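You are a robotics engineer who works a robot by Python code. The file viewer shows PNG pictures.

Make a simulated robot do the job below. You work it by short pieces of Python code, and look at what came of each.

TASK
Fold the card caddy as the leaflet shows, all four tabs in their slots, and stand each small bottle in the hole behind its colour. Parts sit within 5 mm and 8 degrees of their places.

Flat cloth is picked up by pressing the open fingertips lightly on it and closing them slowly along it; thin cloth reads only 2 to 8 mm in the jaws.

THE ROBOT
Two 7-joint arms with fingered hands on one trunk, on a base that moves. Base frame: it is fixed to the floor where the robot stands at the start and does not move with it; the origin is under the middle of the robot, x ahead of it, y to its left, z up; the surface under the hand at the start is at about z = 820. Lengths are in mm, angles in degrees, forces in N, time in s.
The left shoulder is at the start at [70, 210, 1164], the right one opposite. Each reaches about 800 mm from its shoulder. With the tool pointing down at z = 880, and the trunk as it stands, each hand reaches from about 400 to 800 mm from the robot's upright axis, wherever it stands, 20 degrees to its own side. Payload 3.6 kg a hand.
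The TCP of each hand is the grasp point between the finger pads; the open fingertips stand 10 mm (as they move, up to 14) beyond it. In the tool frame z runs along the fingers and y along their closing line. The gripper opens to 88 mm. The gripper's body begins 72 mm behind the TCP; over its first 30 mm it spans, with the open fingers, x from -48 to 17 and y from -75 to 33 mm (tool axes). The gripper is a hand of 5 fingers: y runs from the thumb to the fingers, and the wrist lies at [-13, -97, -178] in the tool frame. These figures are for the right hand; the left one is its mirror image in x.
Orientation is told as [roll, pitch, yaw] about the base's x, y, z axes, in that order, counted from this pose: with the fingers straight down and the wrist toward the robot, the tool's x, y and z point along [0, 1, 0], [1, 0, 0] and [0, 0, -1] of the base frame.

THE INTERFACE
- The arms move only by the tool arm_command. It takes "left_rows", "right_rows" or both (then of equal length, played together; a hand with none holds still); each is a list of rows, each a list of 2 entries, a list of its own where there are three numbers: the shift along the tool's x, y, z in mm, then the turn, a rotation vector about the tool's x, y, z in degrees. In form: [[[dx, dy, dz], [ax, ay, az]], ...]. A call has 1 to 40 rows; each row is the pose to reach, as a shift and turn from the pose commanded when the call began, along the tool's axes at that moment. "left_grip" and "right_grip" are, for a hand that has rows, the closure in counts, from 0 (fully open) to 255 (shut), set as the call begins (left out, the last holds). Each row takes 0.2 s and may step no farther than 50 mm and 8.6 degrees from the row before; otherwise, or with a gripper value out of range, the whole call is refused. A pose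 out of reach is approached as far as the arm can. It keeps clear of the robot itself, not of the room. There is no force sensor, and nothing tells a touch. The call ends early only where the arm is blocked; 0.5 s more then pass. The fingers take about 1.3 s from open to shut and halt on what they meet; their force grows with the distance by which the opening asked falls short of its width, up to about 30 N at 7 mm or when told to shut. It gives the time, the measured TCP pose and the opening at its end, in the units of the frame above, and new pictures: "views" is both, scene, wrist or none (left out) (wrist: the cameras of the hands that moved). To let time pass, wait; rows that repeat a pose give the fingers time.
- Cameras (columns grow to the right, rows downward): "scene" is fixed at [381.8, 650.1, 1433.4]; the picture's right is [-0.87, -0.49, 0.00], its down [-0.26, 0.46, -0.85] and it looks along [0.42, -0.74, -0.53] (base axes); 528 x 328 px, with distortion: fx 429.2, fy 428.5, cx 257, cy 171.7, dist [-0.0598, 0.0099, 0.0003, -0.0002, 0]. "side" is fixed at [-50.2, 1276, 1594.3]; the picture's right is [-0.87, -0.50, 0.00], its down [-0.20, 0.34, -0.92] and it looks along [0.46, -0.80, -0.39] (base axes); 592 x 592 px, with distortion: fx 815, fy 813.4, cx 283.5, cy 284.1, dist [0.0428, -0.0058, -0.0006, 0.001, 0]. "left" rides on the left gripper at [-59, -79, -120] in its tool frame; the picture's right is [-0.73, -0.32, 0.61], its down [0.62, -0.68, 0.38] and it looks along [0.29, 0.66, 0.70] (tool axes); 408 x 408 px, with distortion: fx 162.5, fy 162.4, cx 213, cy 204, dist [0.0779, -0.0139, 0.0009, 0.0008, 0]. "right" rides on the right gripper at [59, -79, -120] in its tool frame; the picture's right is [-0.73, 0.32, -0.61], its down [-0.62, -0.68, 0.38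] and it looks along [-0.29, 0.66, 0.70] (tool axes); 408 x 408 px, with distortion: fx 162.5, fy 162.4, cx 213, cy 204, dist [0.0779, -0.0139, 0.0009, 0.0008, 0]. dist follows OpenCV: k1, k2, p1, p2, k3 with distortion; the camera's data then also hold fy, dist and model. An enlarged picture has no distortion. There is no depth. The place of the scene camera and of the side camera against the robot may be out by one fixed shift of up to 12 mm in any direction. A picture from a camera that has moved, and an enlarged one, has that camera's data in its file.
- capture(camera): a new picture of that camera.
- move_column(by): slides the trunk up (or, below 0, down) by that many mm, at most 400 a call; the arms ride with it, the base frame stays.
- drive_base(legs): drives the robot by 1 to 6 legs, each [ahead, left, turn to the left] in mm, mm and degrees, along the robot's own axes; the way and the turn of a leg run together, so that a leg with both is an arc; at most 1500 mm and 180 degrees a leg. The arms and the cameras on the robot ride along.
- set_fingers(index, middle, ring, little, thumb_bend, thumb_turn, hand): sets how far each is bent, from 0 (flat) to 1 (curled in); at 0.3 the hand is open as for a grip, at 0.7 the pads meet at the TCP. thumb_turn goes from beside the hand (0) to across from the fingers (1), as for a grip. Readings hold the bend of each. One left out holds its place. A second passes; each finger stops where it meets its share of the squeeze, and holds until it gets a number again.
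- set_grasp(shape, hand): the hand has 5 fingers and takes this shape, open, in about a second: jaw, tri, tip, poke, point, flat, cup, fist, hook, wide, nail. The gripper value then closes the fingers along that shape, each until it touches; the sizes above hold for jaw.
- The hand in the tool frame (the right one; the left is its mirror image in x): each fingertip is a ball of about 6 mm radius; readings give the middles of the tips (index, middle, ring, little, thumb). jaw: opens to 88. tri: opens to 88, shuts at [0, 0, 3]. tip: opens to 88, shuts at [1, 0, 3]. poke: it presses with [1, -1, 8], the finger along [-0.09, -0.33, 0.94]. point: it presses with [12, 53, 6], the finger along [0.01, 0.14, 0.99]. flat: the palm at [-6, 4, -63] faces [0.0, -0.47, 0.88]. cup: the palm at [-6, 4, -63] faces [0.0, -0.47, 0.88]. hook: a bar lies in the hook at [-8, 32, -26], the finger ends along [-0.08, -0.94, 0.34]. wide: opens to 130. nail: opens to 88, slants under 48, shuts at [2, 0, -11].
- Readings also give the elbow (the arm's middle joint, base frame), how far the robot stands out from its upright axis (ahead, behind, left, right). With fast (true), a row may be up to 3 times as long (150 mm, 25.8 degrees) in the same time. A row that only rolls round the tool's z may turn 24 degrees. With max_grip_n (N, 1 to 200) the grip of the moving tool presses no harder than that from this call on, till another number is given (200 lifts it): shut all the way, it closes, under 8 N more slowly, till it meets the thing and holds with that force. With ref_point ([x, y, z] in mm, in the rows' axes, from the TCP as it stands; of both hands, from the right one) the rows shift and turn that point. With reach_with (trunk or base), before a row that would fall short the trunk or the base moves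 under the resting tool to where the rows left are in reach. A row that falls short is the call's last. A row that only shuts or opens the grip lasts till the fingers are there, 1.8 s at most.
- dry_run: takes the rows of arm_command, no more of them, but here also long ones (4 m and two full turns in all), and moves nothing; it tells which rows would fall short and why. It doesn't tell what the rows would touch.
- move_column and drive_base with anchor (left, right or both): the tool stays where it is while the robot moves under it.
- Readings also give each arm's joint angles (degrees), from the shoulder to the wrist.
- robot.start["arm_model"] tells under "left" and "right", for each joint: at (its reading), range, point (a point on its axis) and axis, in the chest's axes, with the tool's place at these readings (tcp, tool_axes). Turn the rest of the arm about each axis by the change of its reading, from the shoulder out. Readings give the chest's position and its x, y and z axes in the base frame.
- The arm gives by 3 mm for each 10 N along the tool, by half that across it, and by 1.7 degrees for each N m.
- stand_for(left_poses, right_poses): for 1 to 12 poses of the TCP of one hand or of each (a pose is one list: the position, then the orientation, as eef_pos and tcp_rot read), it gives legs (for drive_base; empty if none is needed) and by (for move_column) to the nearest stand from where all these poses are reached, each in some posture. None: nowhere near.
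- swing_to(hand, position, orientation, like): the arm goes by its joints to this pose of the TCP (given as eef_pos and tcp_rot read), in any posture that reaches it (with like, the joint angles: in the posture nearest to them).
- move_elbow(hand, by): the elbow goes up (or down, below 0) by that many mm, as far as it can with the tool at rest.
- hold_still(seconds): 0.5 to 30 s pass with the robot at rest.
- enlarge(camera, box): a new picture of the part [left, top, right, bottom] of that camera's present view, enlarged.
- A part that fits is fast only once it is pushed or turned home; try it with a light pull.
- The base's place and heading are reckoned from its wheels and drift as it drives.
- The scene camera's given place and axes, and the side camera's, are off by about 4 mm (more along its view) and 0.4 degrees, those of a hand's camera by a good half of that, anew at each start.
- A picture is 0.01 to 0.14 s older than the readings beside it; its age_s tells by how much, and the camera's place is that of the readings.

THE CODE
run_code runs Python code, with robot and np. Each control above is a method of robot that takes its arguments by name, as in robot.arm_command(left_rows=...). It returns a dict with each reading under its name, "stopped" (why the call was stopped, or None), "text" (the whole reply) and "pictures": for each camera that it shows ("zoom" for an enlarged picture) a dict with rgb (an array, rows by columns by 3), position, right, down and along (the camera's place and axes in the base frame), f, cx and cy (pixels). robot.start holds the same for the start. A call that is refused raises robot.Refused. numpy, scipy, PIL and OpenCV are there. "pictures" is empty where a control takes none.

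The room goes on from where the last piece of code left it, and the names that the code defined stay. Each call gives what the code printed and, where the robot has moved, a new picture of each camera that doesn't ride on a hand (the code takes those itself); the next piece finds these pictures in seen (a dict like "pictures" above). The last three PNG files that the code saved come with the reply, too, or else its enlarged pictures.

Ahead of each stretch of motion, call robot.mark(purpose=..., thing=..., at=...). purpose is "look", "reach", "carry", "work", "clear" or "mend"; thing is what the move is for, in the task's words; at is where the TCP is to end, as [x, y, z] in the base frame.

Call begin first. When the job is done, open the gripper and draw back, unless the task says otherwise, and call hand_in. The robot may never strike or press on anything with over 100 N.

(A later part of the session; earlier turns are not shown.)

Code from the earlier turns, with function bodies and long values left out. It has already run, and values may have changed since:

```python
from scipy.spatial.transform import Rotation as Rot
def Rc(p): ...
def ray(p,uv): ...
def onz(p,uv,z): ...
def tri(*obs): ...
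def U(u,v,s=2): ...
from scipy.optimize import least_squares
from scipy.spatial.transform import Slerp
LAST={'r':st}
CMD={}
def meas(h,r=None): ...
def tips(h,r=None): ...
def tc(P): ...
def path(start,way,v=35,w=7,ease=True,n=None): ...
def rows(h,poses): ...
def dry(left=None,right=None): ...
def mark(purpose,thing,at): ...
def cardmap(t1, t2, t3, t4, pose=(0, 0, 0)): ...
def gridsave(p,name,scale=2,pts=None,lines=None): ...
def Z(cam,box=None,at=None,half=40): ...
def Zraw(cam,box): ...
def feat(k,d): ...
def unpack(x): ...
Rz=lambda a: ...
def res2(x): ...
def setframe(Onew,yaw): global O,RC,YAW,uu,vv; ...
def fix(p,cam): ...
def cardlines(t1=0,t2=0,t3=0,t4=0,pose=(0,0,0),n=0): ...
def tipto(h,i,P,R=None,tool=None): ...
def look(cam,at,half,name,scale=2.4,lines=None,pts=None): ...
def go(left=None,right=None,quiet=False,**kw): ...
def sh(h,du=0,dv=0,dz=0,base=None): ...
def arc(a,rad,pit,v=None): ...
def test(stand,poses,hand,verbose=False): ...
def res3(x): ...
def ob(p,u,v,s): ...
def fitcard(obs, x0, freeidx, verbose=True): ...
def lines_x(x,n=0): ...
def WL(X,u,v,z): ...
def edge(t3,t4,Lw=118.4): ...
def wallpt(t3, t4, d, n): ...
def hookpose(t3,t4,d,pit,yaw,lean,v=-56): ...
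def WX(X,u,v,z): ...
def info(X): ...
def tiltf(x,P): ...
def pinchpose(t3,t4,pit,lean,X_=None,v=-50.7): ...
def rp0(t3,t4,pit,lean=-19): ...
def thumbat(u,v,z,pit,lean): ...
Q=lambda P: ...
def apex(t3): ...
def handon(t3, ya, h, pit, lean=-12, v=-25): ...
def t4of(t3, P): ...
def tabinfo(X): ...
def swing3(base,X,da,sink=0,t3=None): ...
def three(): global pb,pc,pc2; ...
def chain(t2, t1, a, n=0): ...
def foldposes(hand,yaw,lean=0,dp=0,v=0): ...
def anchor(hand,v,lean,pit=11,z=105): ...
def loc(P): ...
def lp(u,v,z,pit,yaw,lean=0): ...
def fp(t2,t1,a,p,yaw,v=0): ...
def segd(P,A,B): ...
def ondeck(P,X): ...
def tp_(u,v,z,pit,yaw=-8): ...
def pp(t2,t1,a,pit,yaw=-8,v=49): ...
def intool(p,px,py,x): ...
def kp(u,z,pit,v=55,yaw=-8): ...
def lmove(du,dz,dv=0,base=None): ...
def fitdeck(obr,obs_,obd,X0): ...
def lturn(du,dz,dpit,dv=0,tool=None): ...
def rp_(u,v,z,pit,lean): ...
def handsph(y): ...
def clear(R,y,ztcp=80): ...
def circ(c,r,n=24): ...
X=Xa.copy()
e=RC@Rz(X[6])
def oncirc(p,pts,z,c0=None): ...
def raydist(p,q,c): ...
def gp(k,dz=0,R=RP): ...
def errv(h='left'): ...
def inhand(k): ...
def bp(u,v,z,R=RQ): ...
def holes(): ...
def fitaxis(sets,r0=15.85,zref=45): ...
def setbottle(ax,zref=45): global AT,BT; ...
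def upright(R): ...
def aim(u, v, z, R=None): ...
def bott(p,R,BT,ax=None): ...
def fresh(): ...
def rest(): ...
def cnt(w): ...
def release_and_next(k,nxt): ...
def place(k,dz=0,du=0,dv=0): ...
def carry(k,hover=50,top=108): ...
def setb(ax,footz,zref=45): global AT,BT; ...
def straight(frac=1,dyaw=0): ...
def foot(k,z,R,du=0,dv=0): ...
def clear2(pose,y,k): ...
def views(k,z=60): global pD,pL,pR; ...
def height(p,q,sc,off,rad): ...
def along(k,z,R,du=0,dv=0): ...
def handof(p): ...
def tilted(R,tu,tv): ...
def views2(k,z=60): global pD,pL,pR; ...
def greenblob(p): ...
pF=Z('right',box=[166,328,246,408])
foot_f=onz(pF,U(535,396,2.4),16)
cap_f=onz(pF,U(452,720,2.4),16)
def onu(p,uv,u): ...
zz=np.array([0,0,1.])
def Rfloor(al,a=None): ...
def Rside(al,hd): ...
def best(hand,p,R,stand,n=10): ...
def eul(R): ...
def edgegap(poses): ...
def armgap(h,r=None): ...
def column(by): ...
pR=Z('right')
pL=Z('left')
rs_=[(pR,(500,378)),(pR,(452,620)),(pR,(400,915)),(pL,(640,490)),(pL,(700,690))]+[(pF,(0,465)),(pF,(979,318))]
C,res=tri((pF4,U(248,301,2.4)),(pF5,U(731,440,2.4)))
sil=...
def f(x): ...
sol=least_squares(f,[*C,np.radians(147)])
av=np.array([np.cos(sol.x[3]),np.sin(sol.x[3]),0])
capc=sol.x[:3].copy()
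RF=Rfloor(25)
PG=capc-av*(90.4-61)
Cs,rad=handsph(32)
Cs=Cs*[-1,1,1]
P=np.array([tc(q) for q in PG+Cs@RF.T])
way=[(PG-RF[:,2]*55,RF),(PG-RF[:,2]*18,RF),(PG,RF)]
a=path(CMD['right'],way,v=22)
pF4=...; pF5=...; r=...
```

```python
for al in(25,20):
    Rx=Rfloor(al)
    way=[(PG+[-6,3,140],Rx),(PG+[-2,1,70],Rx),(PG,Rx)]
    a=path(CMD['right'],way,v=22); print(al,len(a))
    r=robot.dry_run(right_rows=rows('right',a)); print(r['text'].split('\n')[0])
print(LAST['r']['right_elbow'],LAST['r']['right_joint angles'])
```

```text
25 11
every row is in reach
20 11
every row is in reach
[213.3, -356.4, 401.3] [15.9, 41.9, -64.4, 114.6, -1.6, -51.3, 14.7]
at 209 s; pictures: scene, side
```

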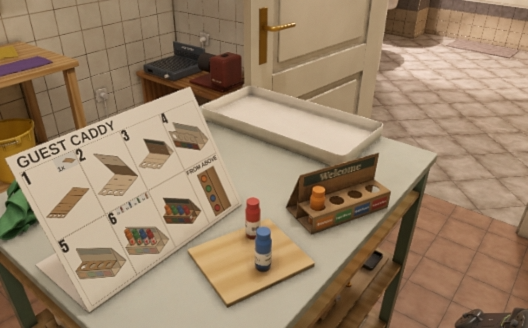

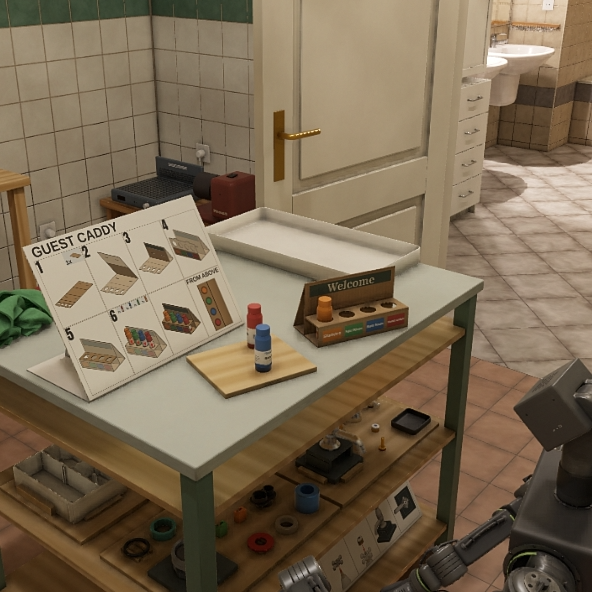

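```python
way=[(PG+[-6,3,140],RF),(PG+[-2,1,70],RF),(PG+[0,0,0.5],RF)]
a=path(CMD['right'],way,v=22)
mark('mend','green bottle',PG)
r=go(right=a)
pF4=Z('right',box=[130,170,270,310]); gridsave(pF4,'b.png',2.4,pts=tips('right')); pF5=look('left',PG,24,'a.png')
print(tips('right').round(1))
```

```text
t 212.1 stopped None
right tcp(card) [-161.2   68.6 -809.2] open 54.7 q [ 15.  26. -61.  69.  -9. -19.  14.] err [-0.5 -2.5 -2.9] [-0.1  0.1  0.1]
   tips tool [[6.8, 31.4, 3.9], [-7.2, 32.3, 3.4], [-20.9, -5.2, -45.6], [-31.3, -6.8, -52.0], [-0.1, -33.4, 3.7]] bend [0.46, 0.46, 0.95, 0.96, 0.45, 1.0]
[[ 509.8  -49.1    6.6]
 [ 520.9  -55.    13. ]
 [ 493.8  -82.2   63.3]
 [ 498.7  -87.1   73.5]
 [ 480.2 -107.1    9.8]]
at 212 s; pictures: scene, side, b.png, a.png
```

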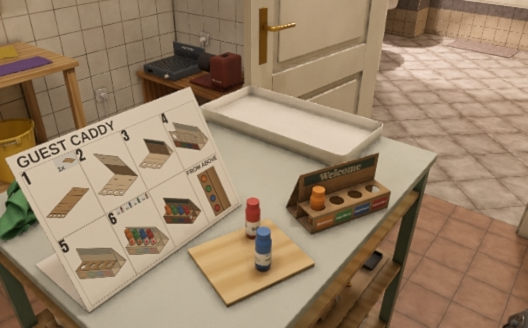

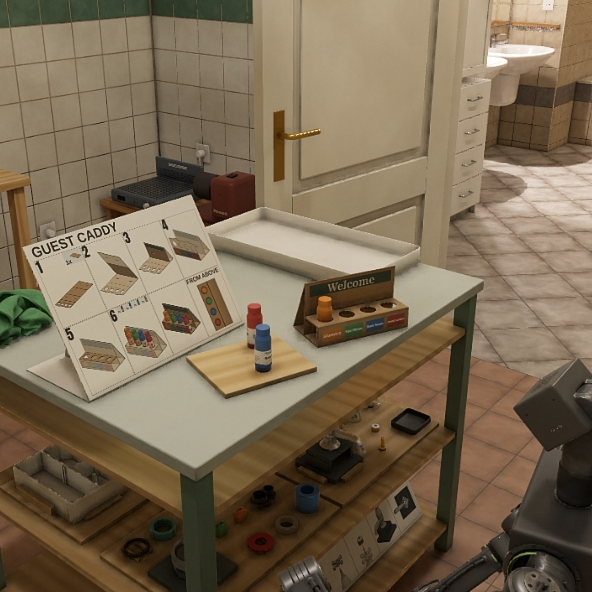

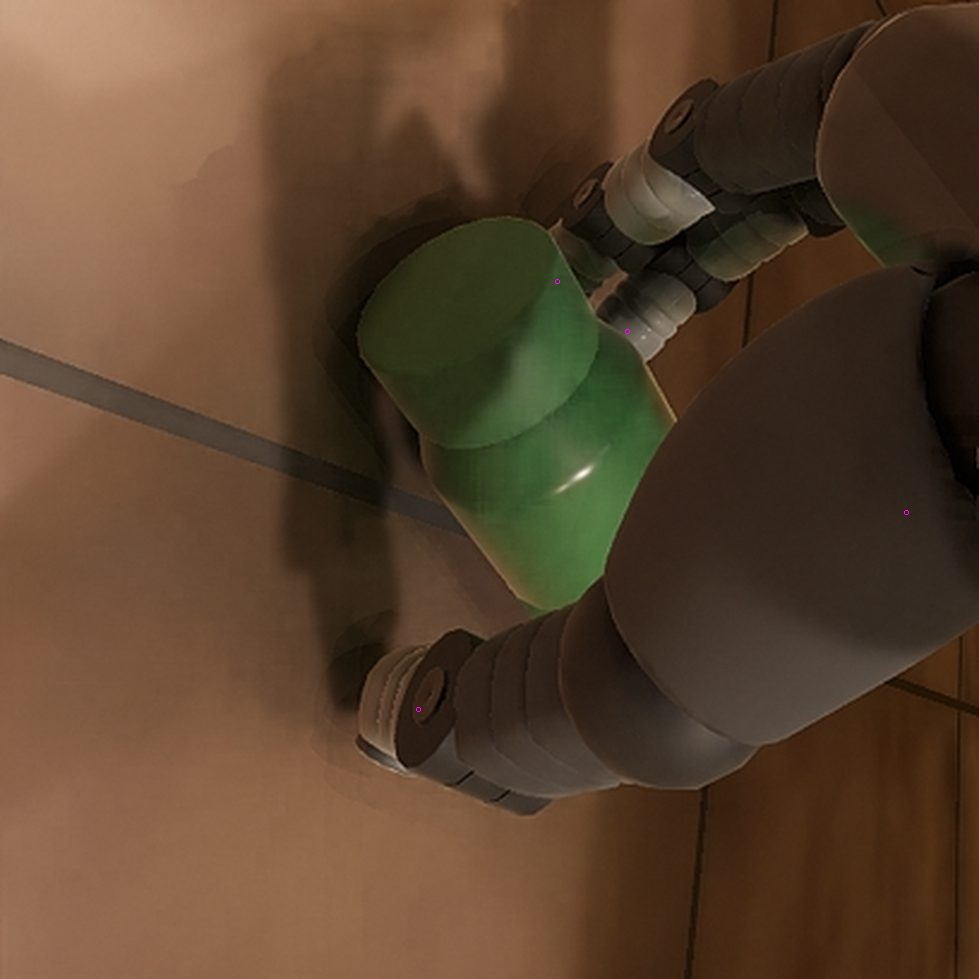

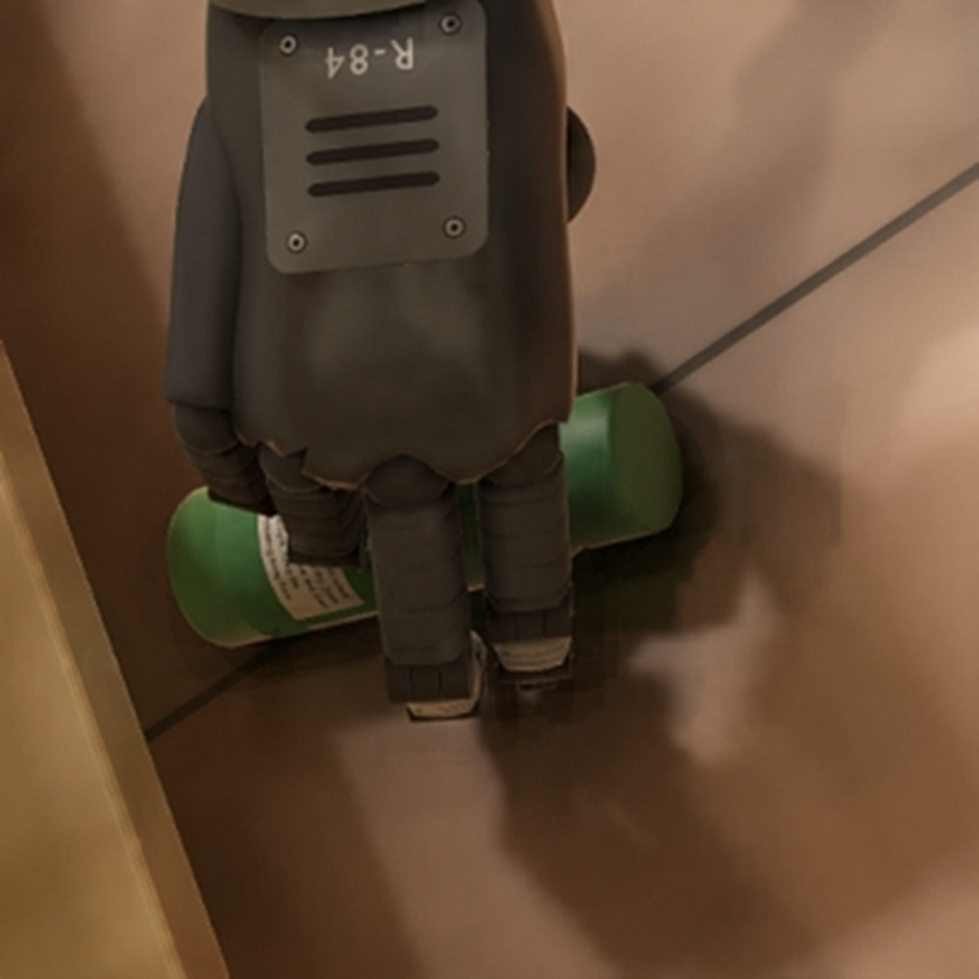

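```python
def camtool(p,h):
    # hand pose implied by a full (unzoomed) raw picture
    st=robot.start; ps=st['pictures'][h]; p_,R_=meas(h,st); cr=Rc(ps)@R_
    q=robot.capture(camera=h)['pictures'][h]; R=Rc(q).T@cr; u_,_,vt=np.linalg.svd(R); R=u_@vt
    return np.array(q['position'])-R@np.array([59 if h=='right' else -59,-79,-120.]),R
def capfit(p,pts,n,c0):
    def f(x):
        out=[]
        for q in pts:
            o,v=ray(p,U(*q,2.4)); t=((x-o)@n)/(v@n); out.append(np.linalg.norm(o+t*v-x)-13.3)
        return out
    sol=least_squares(f,c0); return sol.x,sol.fun.round(1)
c,res=capfit(pF4,[(358,330),(375,285),(420,243),(480,219),(525,220),(552,250),(548,290),(505,342),(450,368),(390,374),(365,358)],av,capc); print(c,res)
ph,Rh=camtool(pF4,'right'); print(ph,meas('right')[0],CMD['right'][0])
for cc in(c,capc):
    d=ph-cc; print('TCP height on bottle',90.4+d@av,'lateral',d@Rh[:,1],'above axis',d[2])
```

```text
[471.9 -59.5  16.4] [-0.4  0.3  0.6 -0.  -0.4 -0.6  0.2  0.8  0.1 -0.2 -0.4]
[495.5 -77.5  14.3] [496.8 -78.   13.1] [497.7 -75.6  16. ]
TCP height on bottle 60.791038851646356 lateral -2.4305729438591035 above axis -2.065627000443225
TCP height on bottle 61.88977206521842 lateral -2.7745031479920703 above axis 0.5438930536294162
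at 212 s; pictures: none, as the robot has not moved
```

```python
r=go(right=[CMD['right']],right_grip=cnt(22),max_grip_n=16)
pF4=Z('right',box=[130,170,270,310]); gridsave(pF4,'b.png',2.4,pts=tips('right')); pF5=look('left',PG,24,'a.png')
```

```text
t 214.4 stopped None
right tcp(card) [-160.8   67.6 -809.7] open 26.0 q [ 15.  26. -61.  69.  -9. -19.  14.] err [-0.1 -3.5 -3.4] [-0.1  0.2  0.1]
   tips tool [[7.0, 16.7, 3.2], [-8.1, 19.2, 3.0], [-21.0, -4.9, -54.6], [-31.3, -4.7, -60.0], [1.4, -19.0, 1.9]] bend [0.6, 0.59, 1.0, 1.0, 0.58, 1.0]
at 214 s; pictures: scene, side, b.png, a.png
```

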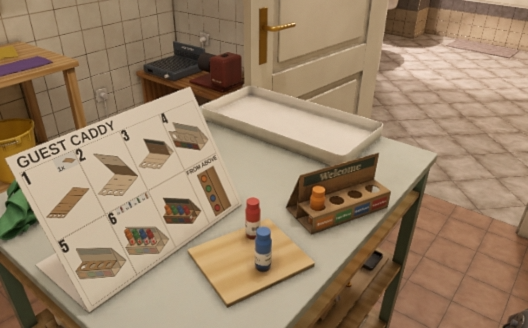

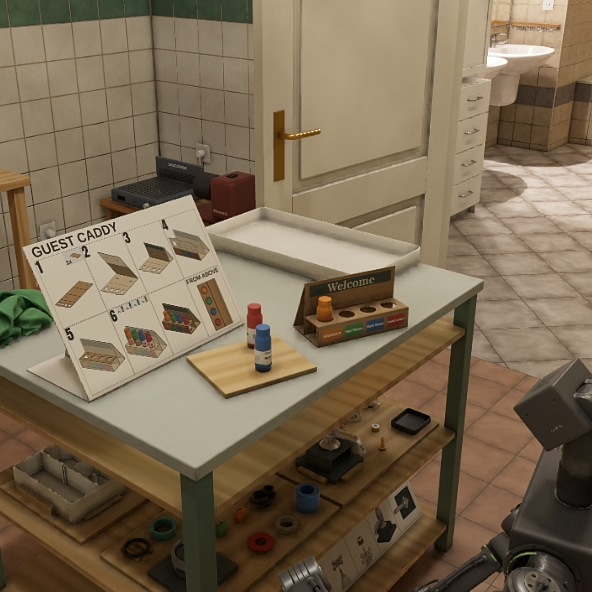

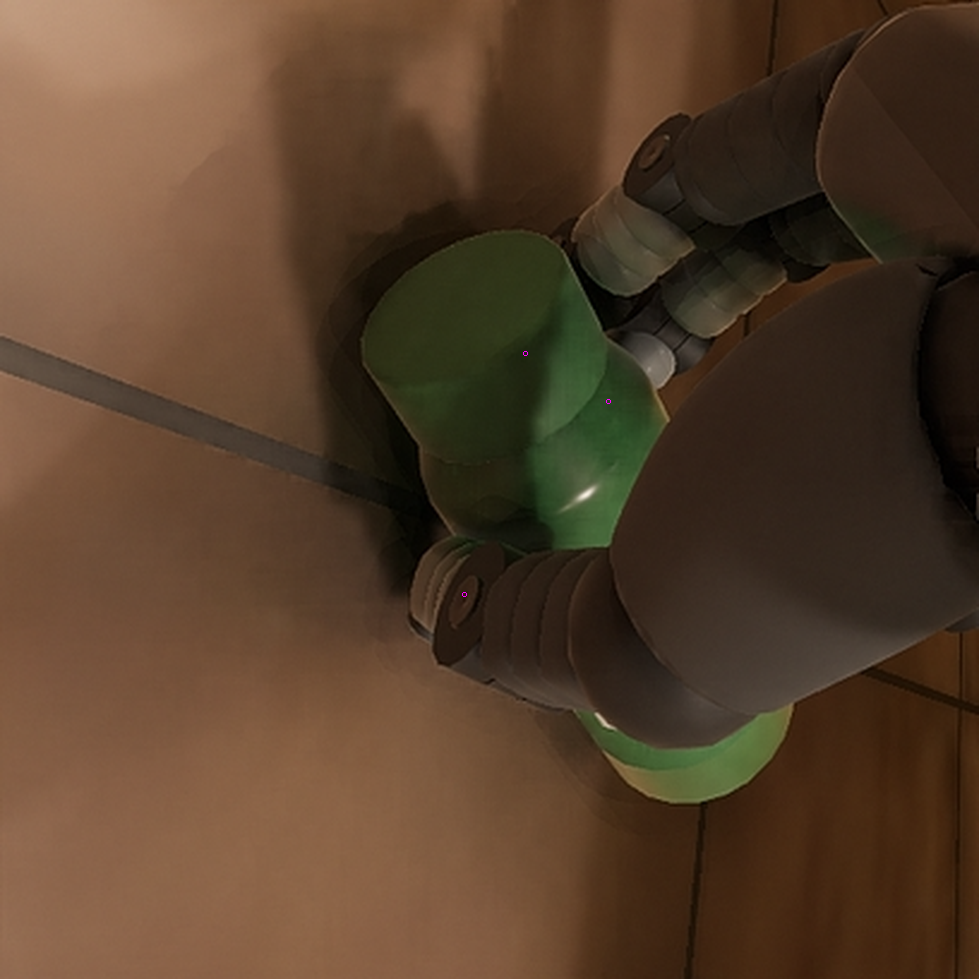

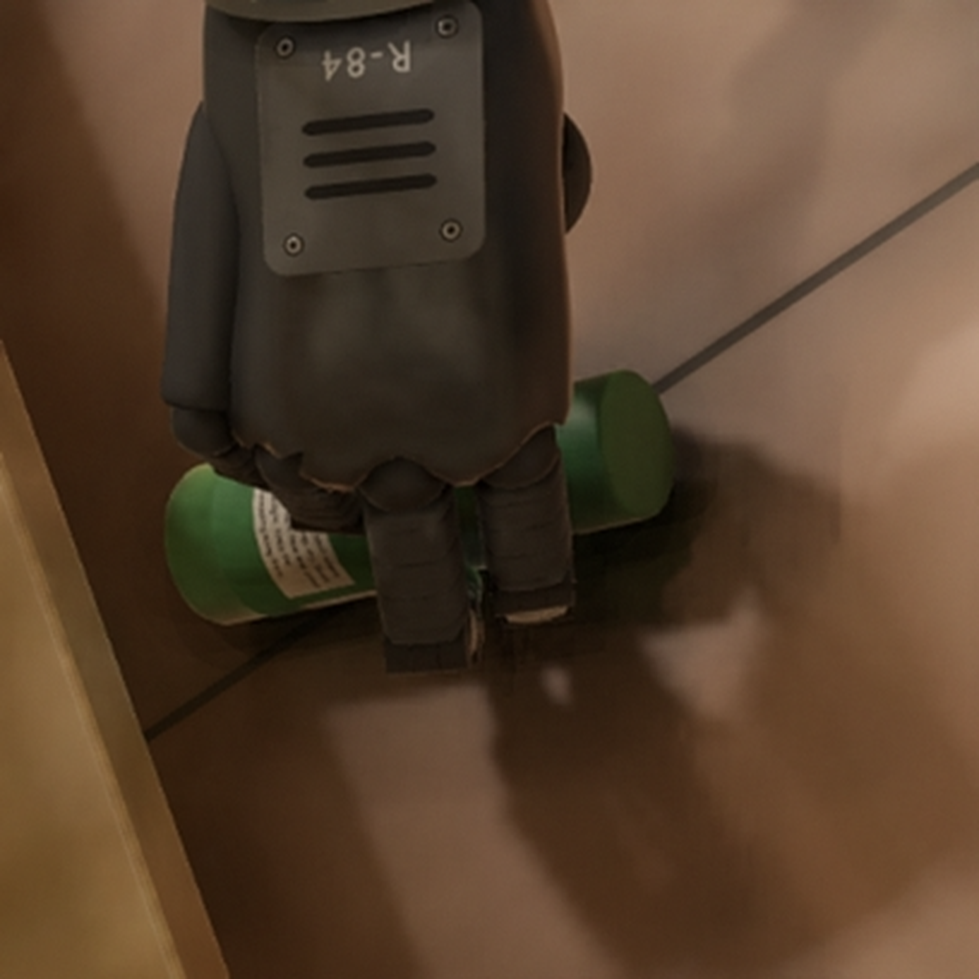

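```python
p0,R0f=CMD['right']
BTr=np.array([-np.cos(np.radians(25)),0,np.sin(np.radians(25))])*61; ATr=-BTr/61
def maxu(pose):
    p,R=pose; f=p+R@BTr; a=R@ATr; n=np.cross(a,zz); n/=np.linalg.norm(n); n2=np.cross(a,n)
    P=np.array([tc(f+16*(np.cos(t)*n+np.sin(t)*n2)) for t in np.linspace(0,6.28,16)]); 
    Cs,rad=handsph(20); Q=np.array([tc(q) for q in p+(Cs*[-1,1,1])@R.T])
    return round((P[:,0]+0.05*P[:,1]).max()),round((Q[:,0]+0.05*Q[:,1]+rad).max()),round(P[:,2].max()+822.3)
way=[(p0+[-2,2,14],Rz(-4)@R0f),(p0+[-12,35,26],Rz(-34)@R0f),(p0+[-16,45,110],Rz(-36)@R0f),(p0+[-24,42,165],Rz(-30)@R0f),(np.array([450,-42,200.]),Rz(-20)@R0f)]
a=path(CMD['right'],way,v=24,w=7); print(len(a),[maxu(q) for q in a])
print(robot.dry_run(right_rows=rows('right',a))['text'].split('\n')[0])
```

```text
16 [(-98, -134, 45), (-101, -136, 49), (-106, -137, 51), (-111, -139, 52), (-117, -140, 53), (-124, -141, 55), (-129, -142, 60), (-131, -143, 77), (-133, -144, 102), (-134, -145, 128), (-135, -147, 150), (-136, -149, 172), (-137, -153, 190), (-140, -159, 202), (-146, -169, 210), (-154, -180, 216)]
every row is in reach
at 214 s; pictures: scene, side
```

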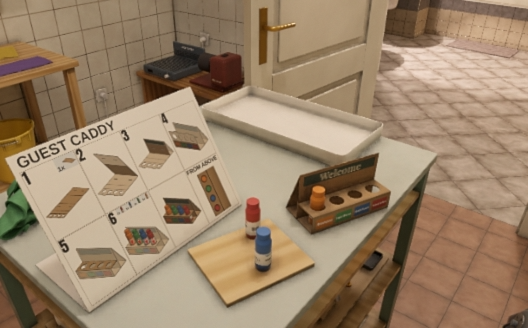

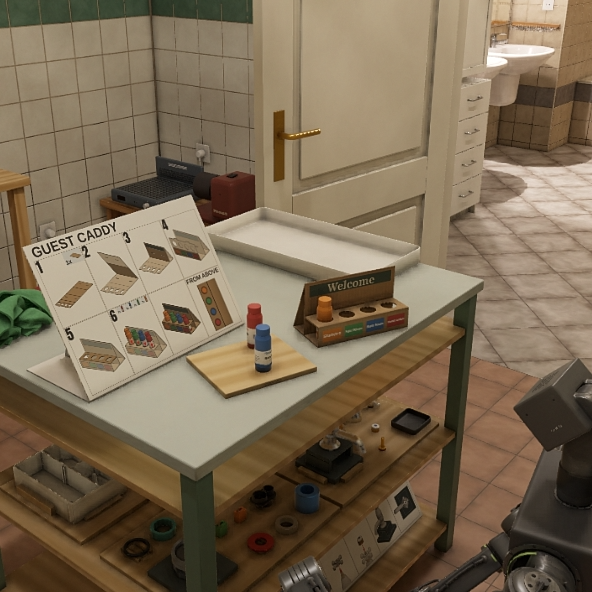

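```python
mark('mend','green bottle',a[-1][0])
r=go(right=[CMD['right']]+a,right_grip=cnt(17),max_grip_n=16)
pF4=Z('right',box=[130,170,270,310]); gridsave(pF4,'b.png',2.4,pts=tips('right')); pF5=look('left',CMD['right'][0],45,'a.png')
print(armgap('right'),r['right_elbow'])
```

```text
t 218.9 stopped None
right tcp(card) [-214.6   94.1 -624.5] open 23.2 q [ 23.  37. -73. 118.  -9. -74.  36.] err [-0.5 -0.9 -2.2] [0.1 0.1 0.1]
   tips tool [[7.0, 15.8, 2.9], [-6.1, 19.5, 3.0], [-21.1, -3.3, -55.0], [-30.2, -3.8, -59.9], [-0.4, -18.5, 2.1]] bend [0.61, 0.59, 1.0, 1.0, 0.58, 1.0]
[[-523.  -31. -188.]
 [-507.  -97. -188.]
 [-466. -143. -256.]
 [-361. -226. -426.]
 [-340. -135. -452.]
 [-328.   63. -456.]
 [-292.   75. -496.]] [244.0, -326.8, 395.8]
at 219 s; pictures: scene, side, b.png, a.png
```

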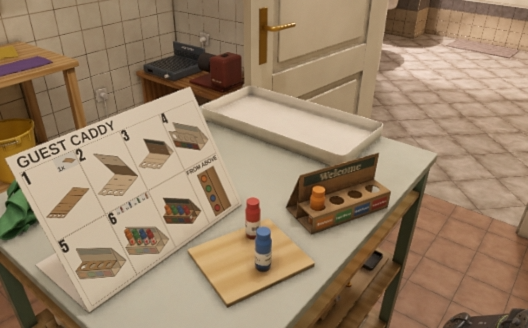

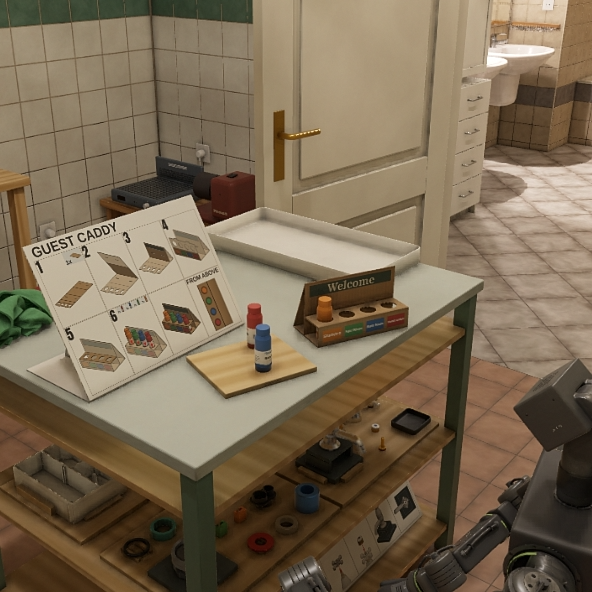

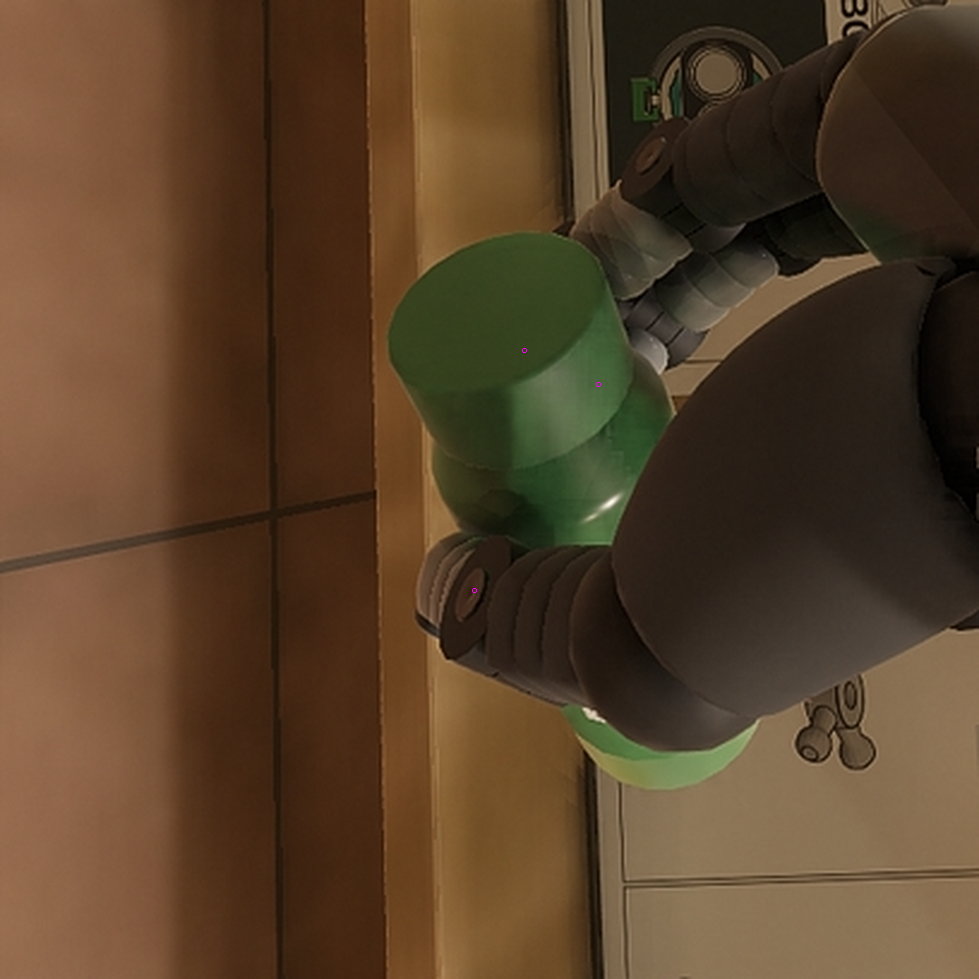

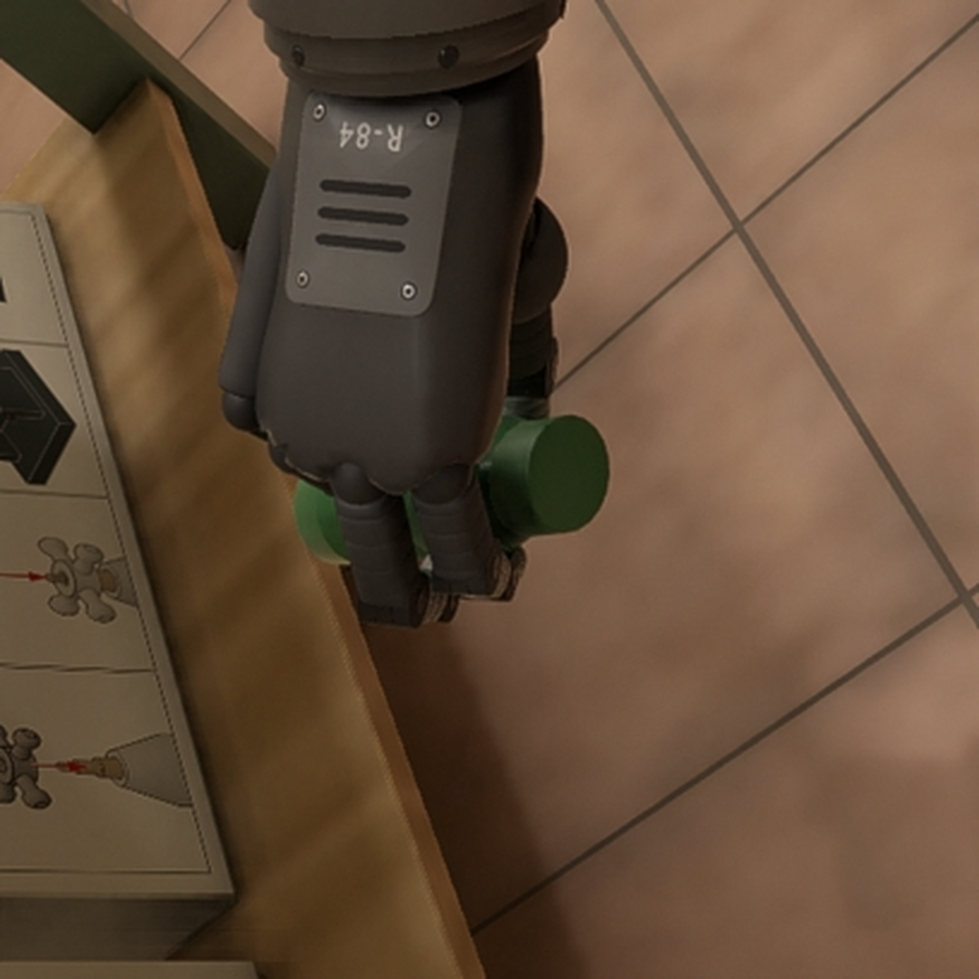

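```python
low=(48.8,33,2.7,634.4)
p0,R0f=CMD['right']
for hd,P1 in[(50,(465,-75,380)),(35,(468,-90,380)),(25,(470,-110,380)),(60,(465,-60,380))]:
    R1=Rside(30,hd); Rm=Slerp([0,1],Rot.from_matrix([R0f,R1]))([0.35]).as_matrix()[0]
    way=[(np.array([455,-50,290.]),Rm),(np.array(P1,float),R1)]
    a=path(CMD['right'],way,v=30,w=7.5)
    print(hd,len(a),test(low,a,'right'),max(max(maxu(q)[:2]) for q in a))
    print(robot.dry_run(right_rows=rows('right',a))['text'].split('\n')[0])
```

```text
50 19 [ 9. 10. 11. 12. 13. 13. 11.  9.  7.  6.  5.  4.  3.  2.  1.  1.  1.  1.  0.] -155
every row is in reach
35 20 [ 9. 10. 12. 14. 15. 13. 11. 10.  8.  7.  6.  4.  3.  3.  2.  2.  1.  1.  1.  1.] -155
every row is in reach
25 21 [ 9. 11. 13. 15. 16. 14. 12. 11.  9.  8.  7.  6.  5.  4.  4.  3.  3.  3.  2.  2.  2.] -156
every row is in reach
60 18 [ 9. 10. 10. 11. 11. 12. 10.  9.  7.  6.  5.  4.  3.  3.  2.  2.  2.  2.] -155
every row is in reach
at 219 s; pictures: scene, side
```

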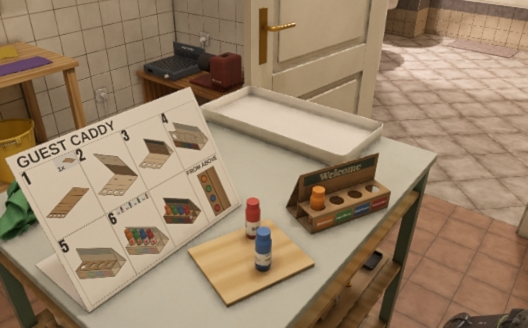

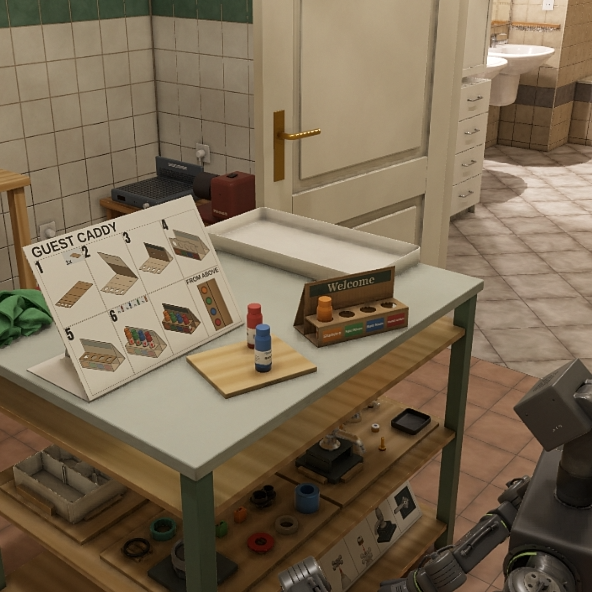

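```python
R1=Rside(29,28); Rm=Slerp([0,1],Rot.from_matrix([R0f,R1]))([0.35]).as_matrix()[0]
way=[(np.array([455,-52,275.]),Rm),(np.array([470,-100,335.]),R1)]
a=path(CMD['right'],way,v=30,w=7.5)
print(len(a),test(low,a,'right'),[max(maxu(q)[:2]) for q in a])
t=robot.dry_run(right_rows=rows('right',a))['text'].split('\n')[0]; print(t)
for zc in(1189,1235): print(zc,best('right',WX(X,-30.3,25.8,61),Rside(29,8),(48.8,33,2.7,zc),5)[:1],test((48.8,33,2.7,zc),[gp('blue'),gp('red'),place('blue'),place('red'),place('red',60)],'left'))
if 'every row' in t:
    mark('mend','green bottle',a[-1][0])
    r=go(right=a)
    pF4=Z('right',box=[130,170,270,310]); gridsave(pF4,'b.png',2.4,pts=tips('right')); pF5=look('left',CMD['right'][0],55,'a.png')
    print(armgap('right'),r['right_elbow'],r['stands out'])
```

```text
21 [ 9. 11. 14. 16. 17. 16. 14. 13. 12. 11. 10. 10.  9.  9.  9.  9.  9.  9.  9.  9. 10.] [-155, -157, -158, -160, -162, -164, -166, -168, -170, -169, -169, -168, -166, -165, -164, -164, -163, -162, -161, -160, -159]
every row is in reach
1189 [(16, [3.0, -7.0, -14.0, 105.0, 124.0, 63.0, -57.0])] [43. 30. 18. 11. 12.]
1235 [(17, [2.0, -6.0, -14.0, 98.0, -60.0, -58.0, 131.0])] [46. 26. 16. 10. 12.]
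t 223.7 stopped None
right tcp(card) [-183.5   41.9 -489.7] open 24.5 q [-19.  22. -31. 134. -47. -66. 130.] err [-0.2 -0.  -2.4] [-0.2 -0.1 -0.2]
   tips tool [[7.0, 15.8, 2.9], [-7.4, 18.3, 2.3], [-22.1, -2.8, -55.1], [-30.2, -3.8, -59.9], [-1.1, -18.1, 1.8]] bend [0.61, 0.59, 1.0, 1.0, 0.59, 1.0]
[[-524.  -31. -187.]
 [-508.  -97. -187.]
 [-526. -136. -268.]
 [-552. -209. -470.]
 [-489. -135. -471.]
 [-372.   15. -414.]
 [-322.   13. -435.]] [58.9, -275.4, 347.6] [487.0, 267.0, 563.0, 379.0]
at 224 s; pictures: scene, side, b.png, a.png
```

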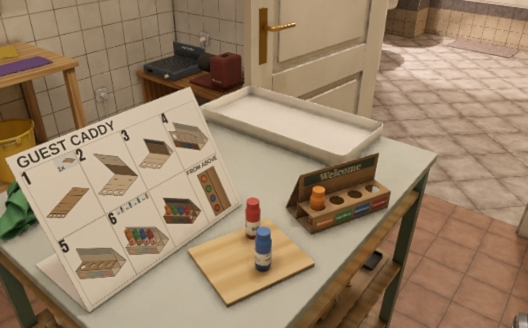

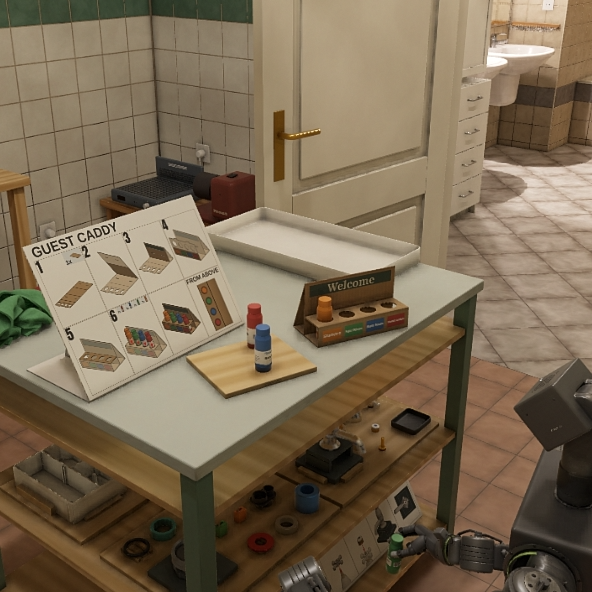

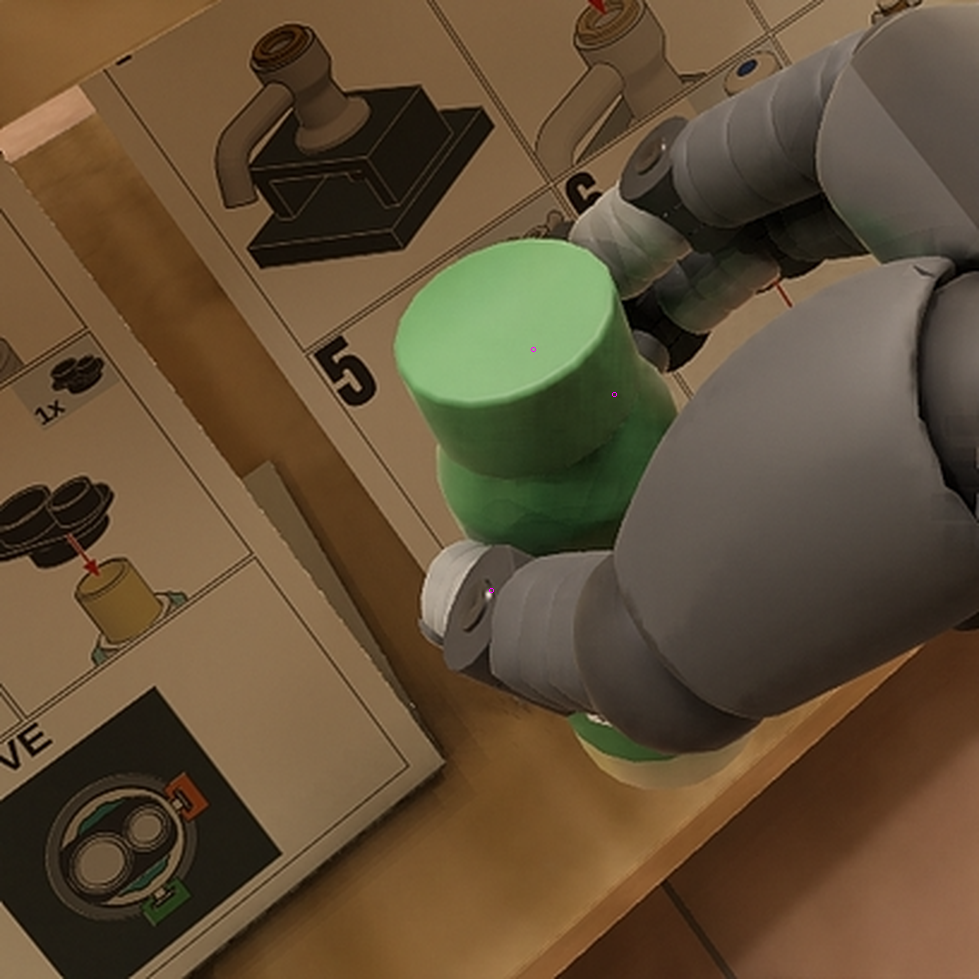

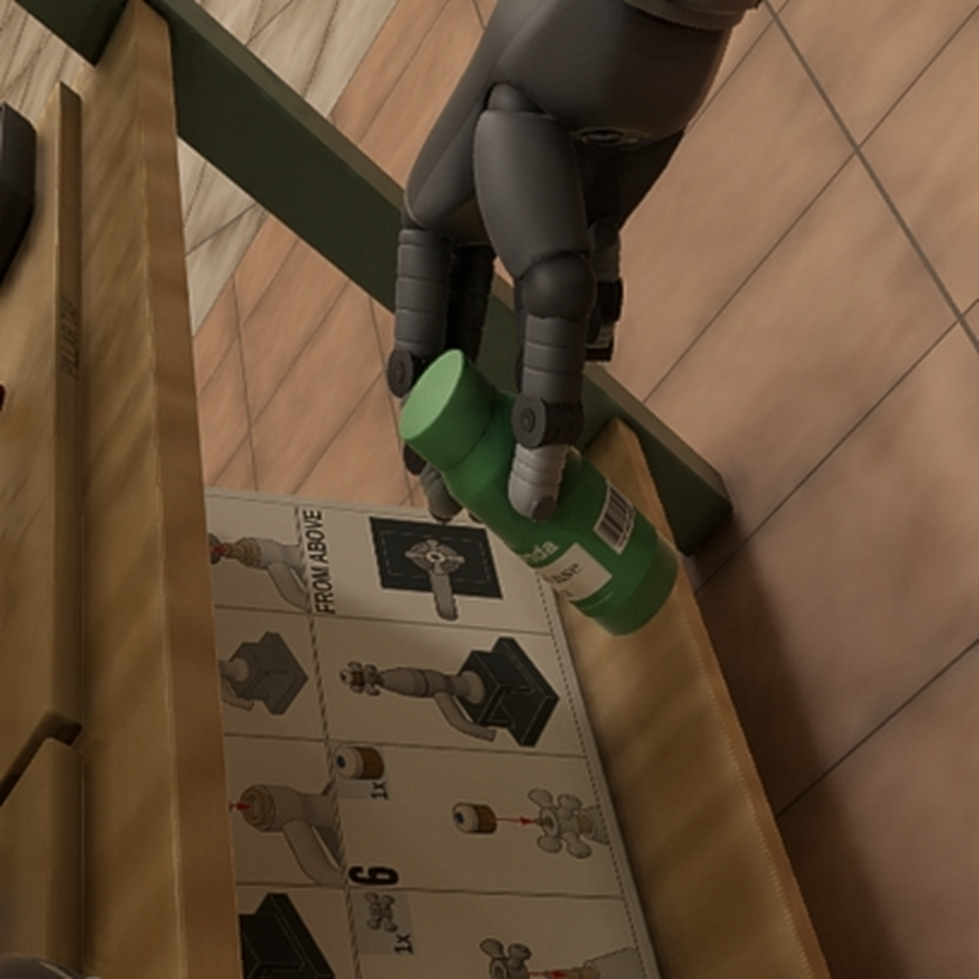

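```python
mark('carry','green bottle',CMD['right'][0]+[0,0,590])
r=column(400)
if not r['stopped']: r=column(190)
cur=(48.8,33,2.7,r['chest position'][2]); print(r['right_fingertips'],r['right_opening'])
pF4=Z('right',box=[130,170,270,310]); gridsave(pF4,'b.png',2.4,pts=tips('right')); pF5=look('left',CMD['right'][0],40,'a.png'); pF6=look('side',CMD['right'][0],40,'c.png')
```

```text
None 229.1 [48.8, 34.7, 1033.7] err [ 1.2 -1.8 -1.1] [ 1.1  0.1 -2.4]
None 232.2 [50.5, 34.7, 1222.5] err [ 0.2  0.3 -1.5] [ 0.4  1.8 -2.6]
[[7.0, 15.8, 2.9], [-8.4, 17.4, 2.6], [-22.1, -2.8, -55.1], [-30.2, -3.8, -59.9], [-1.7, -17.4, 1.4]] 22.6
at 232 s; pictures: scene, side, b.png, a.png, c.png
```

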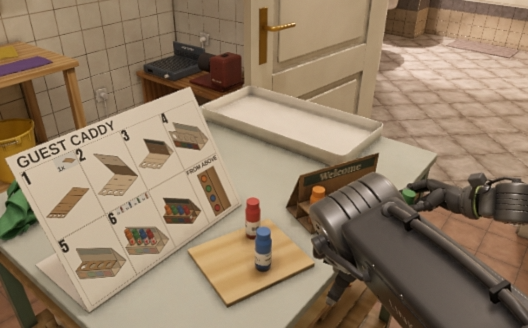

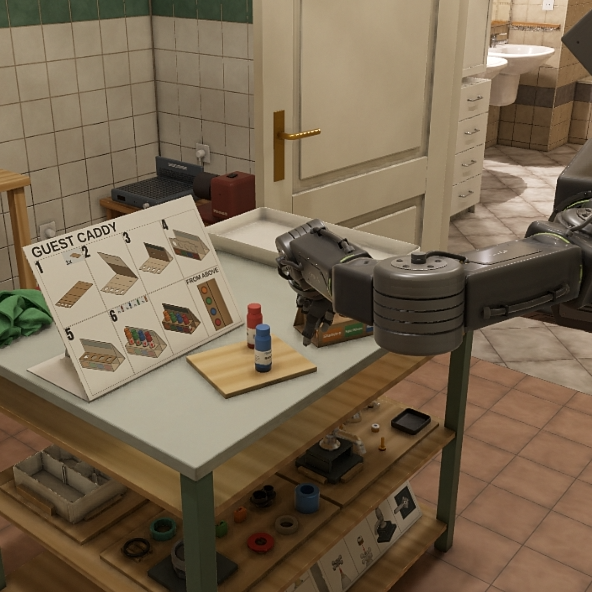

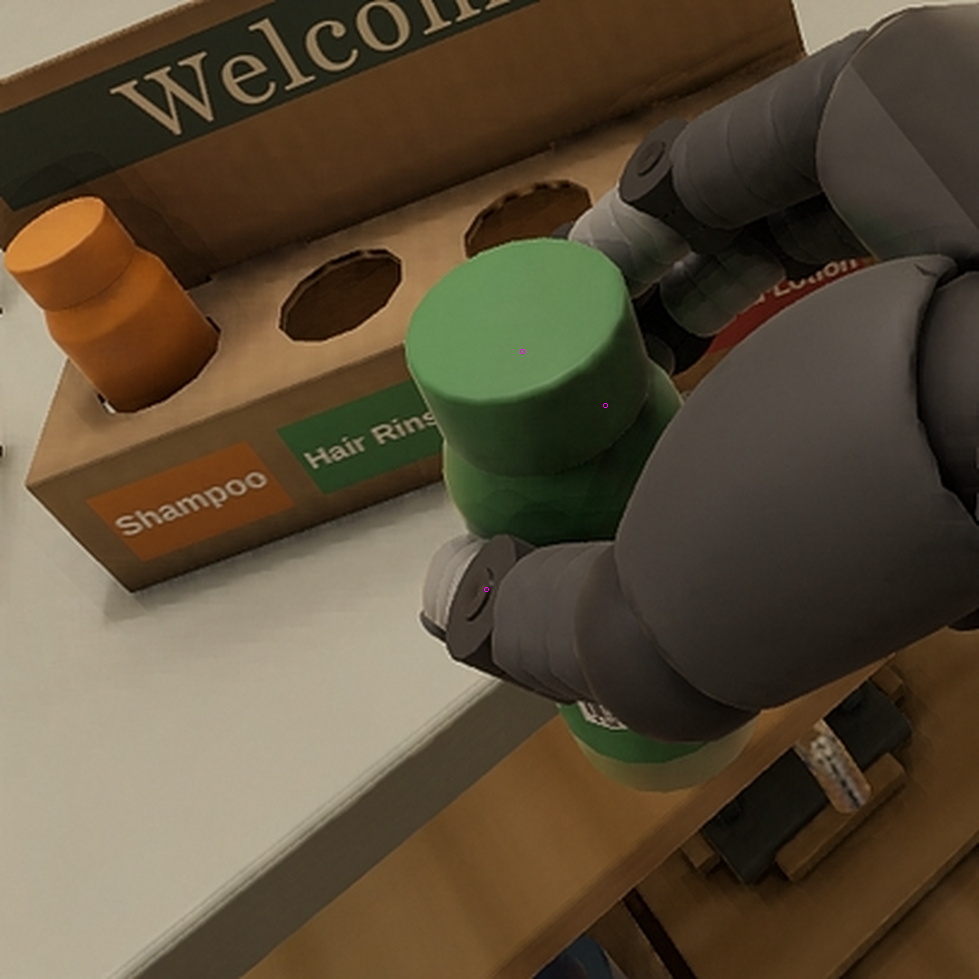

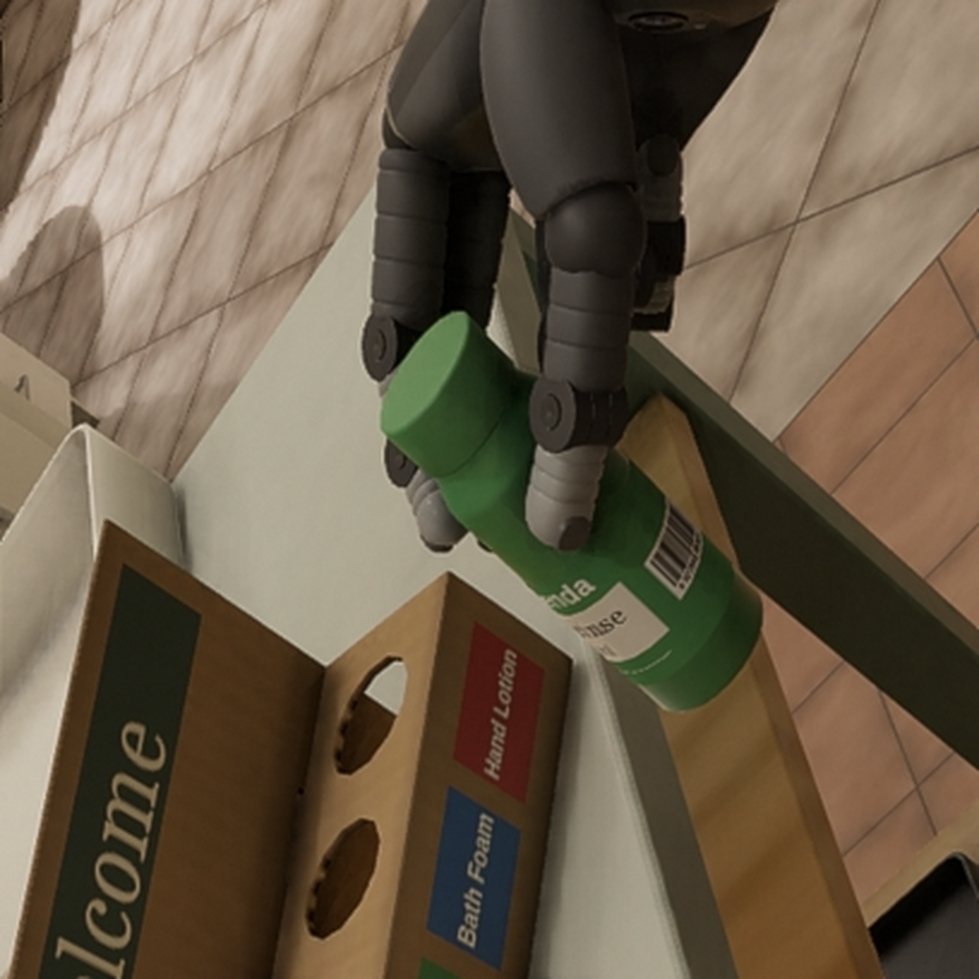

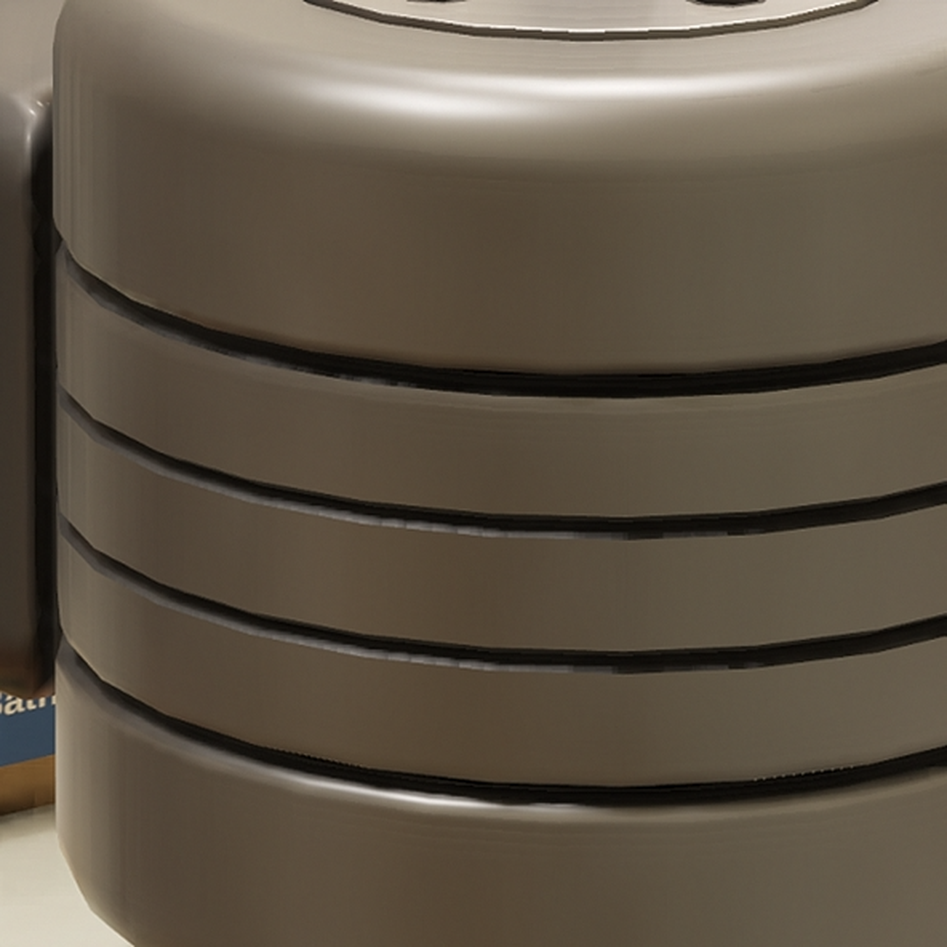

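```python
def fitbottle(sil,caps,c0,a0,r0=16.05):
    # returns the cap-top centre and the axis (foot -> cap), base frame
    def ax_(x): a=np.array([x[3],x[4],1.]); return a/np.linalg.norm(a)
    def f(x):
        a=ax_(x); out=[]
        for p,q,sc in sil:
            o,v=ray(p,U(*q,sc)); n=np.cross(a,v); n/=np.linalg.norm(n); out.append(abs((o-x[:3])@n)-r0)
        for p,q,sc in caps:
            o,v=ray(p,U(*q,sc)); t=((x[:3]-o)@a)/(v@a); out.append(np.linalg.norm(o+t*v-x[:3])-13.3)
        return out
    sol=least_squares(f,[*c0,a0[0]/a0[2],a0[1]/a0[2]],loss='soft_l1'); print('res',sol.fun.round(1)); return sol.x[:3],ax_(sol.x)
sil=[(pF5,q,2.4) for q in[(700,526),(750,584),(485,545),(560,614),(650,695)]]+[(pF4,q,2.4) for q in[(559,706),(582,752),(447,487),(683,400)]]
caps=[(pF4,q,2.4) for q in[(406,345),(428,290),(490,248),(560,238),(615,260),(630,295),(608,345),(545,388),(470,401),(425,385)]]+[(pF5,q,2.4) for q in[(381,418),(400,365),(455,311),(474,330),(455,395),(405,441)]]
p,R=CMD['right']
c,a=fitbottle(sil,caps,p+[0,0,30],zz); print(c,a@e)
ATr=R.T@a; BTr=R.T@(c-90.4*a-p); print('AT',ATr,'alpha',np.degrees(np.arctan2(-ATr[2],ATr[0])),'BT',BTr,'axis at TCP level',BTr+ATr*(-BTr@ATr),'TCP height',-BTr@ATr)
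```

```text
res [ 0.6 -0.6 -0.6 -0.3 -0.2  1.   1.4 -0.2 -0.5 -0.2  0.6  0.8  0.4  0.4  0.4 -0.2 -0.9 -0.9 -0.5 -0.6  1.3  1.1  1.9  6.   2.2]
[ 462.6 -102.7  949.9] [-0.  -0.1  1. ]
AT [ 0.8  0.  -0.6] alpha 33.54922330862407 BT [-57.3  -1.5  31.1] axis at TCP level [-3.2 -1.2 -4.8] TCP height 64.9331892884236
at 232 s; pictures: none, as the robot has not moved
```

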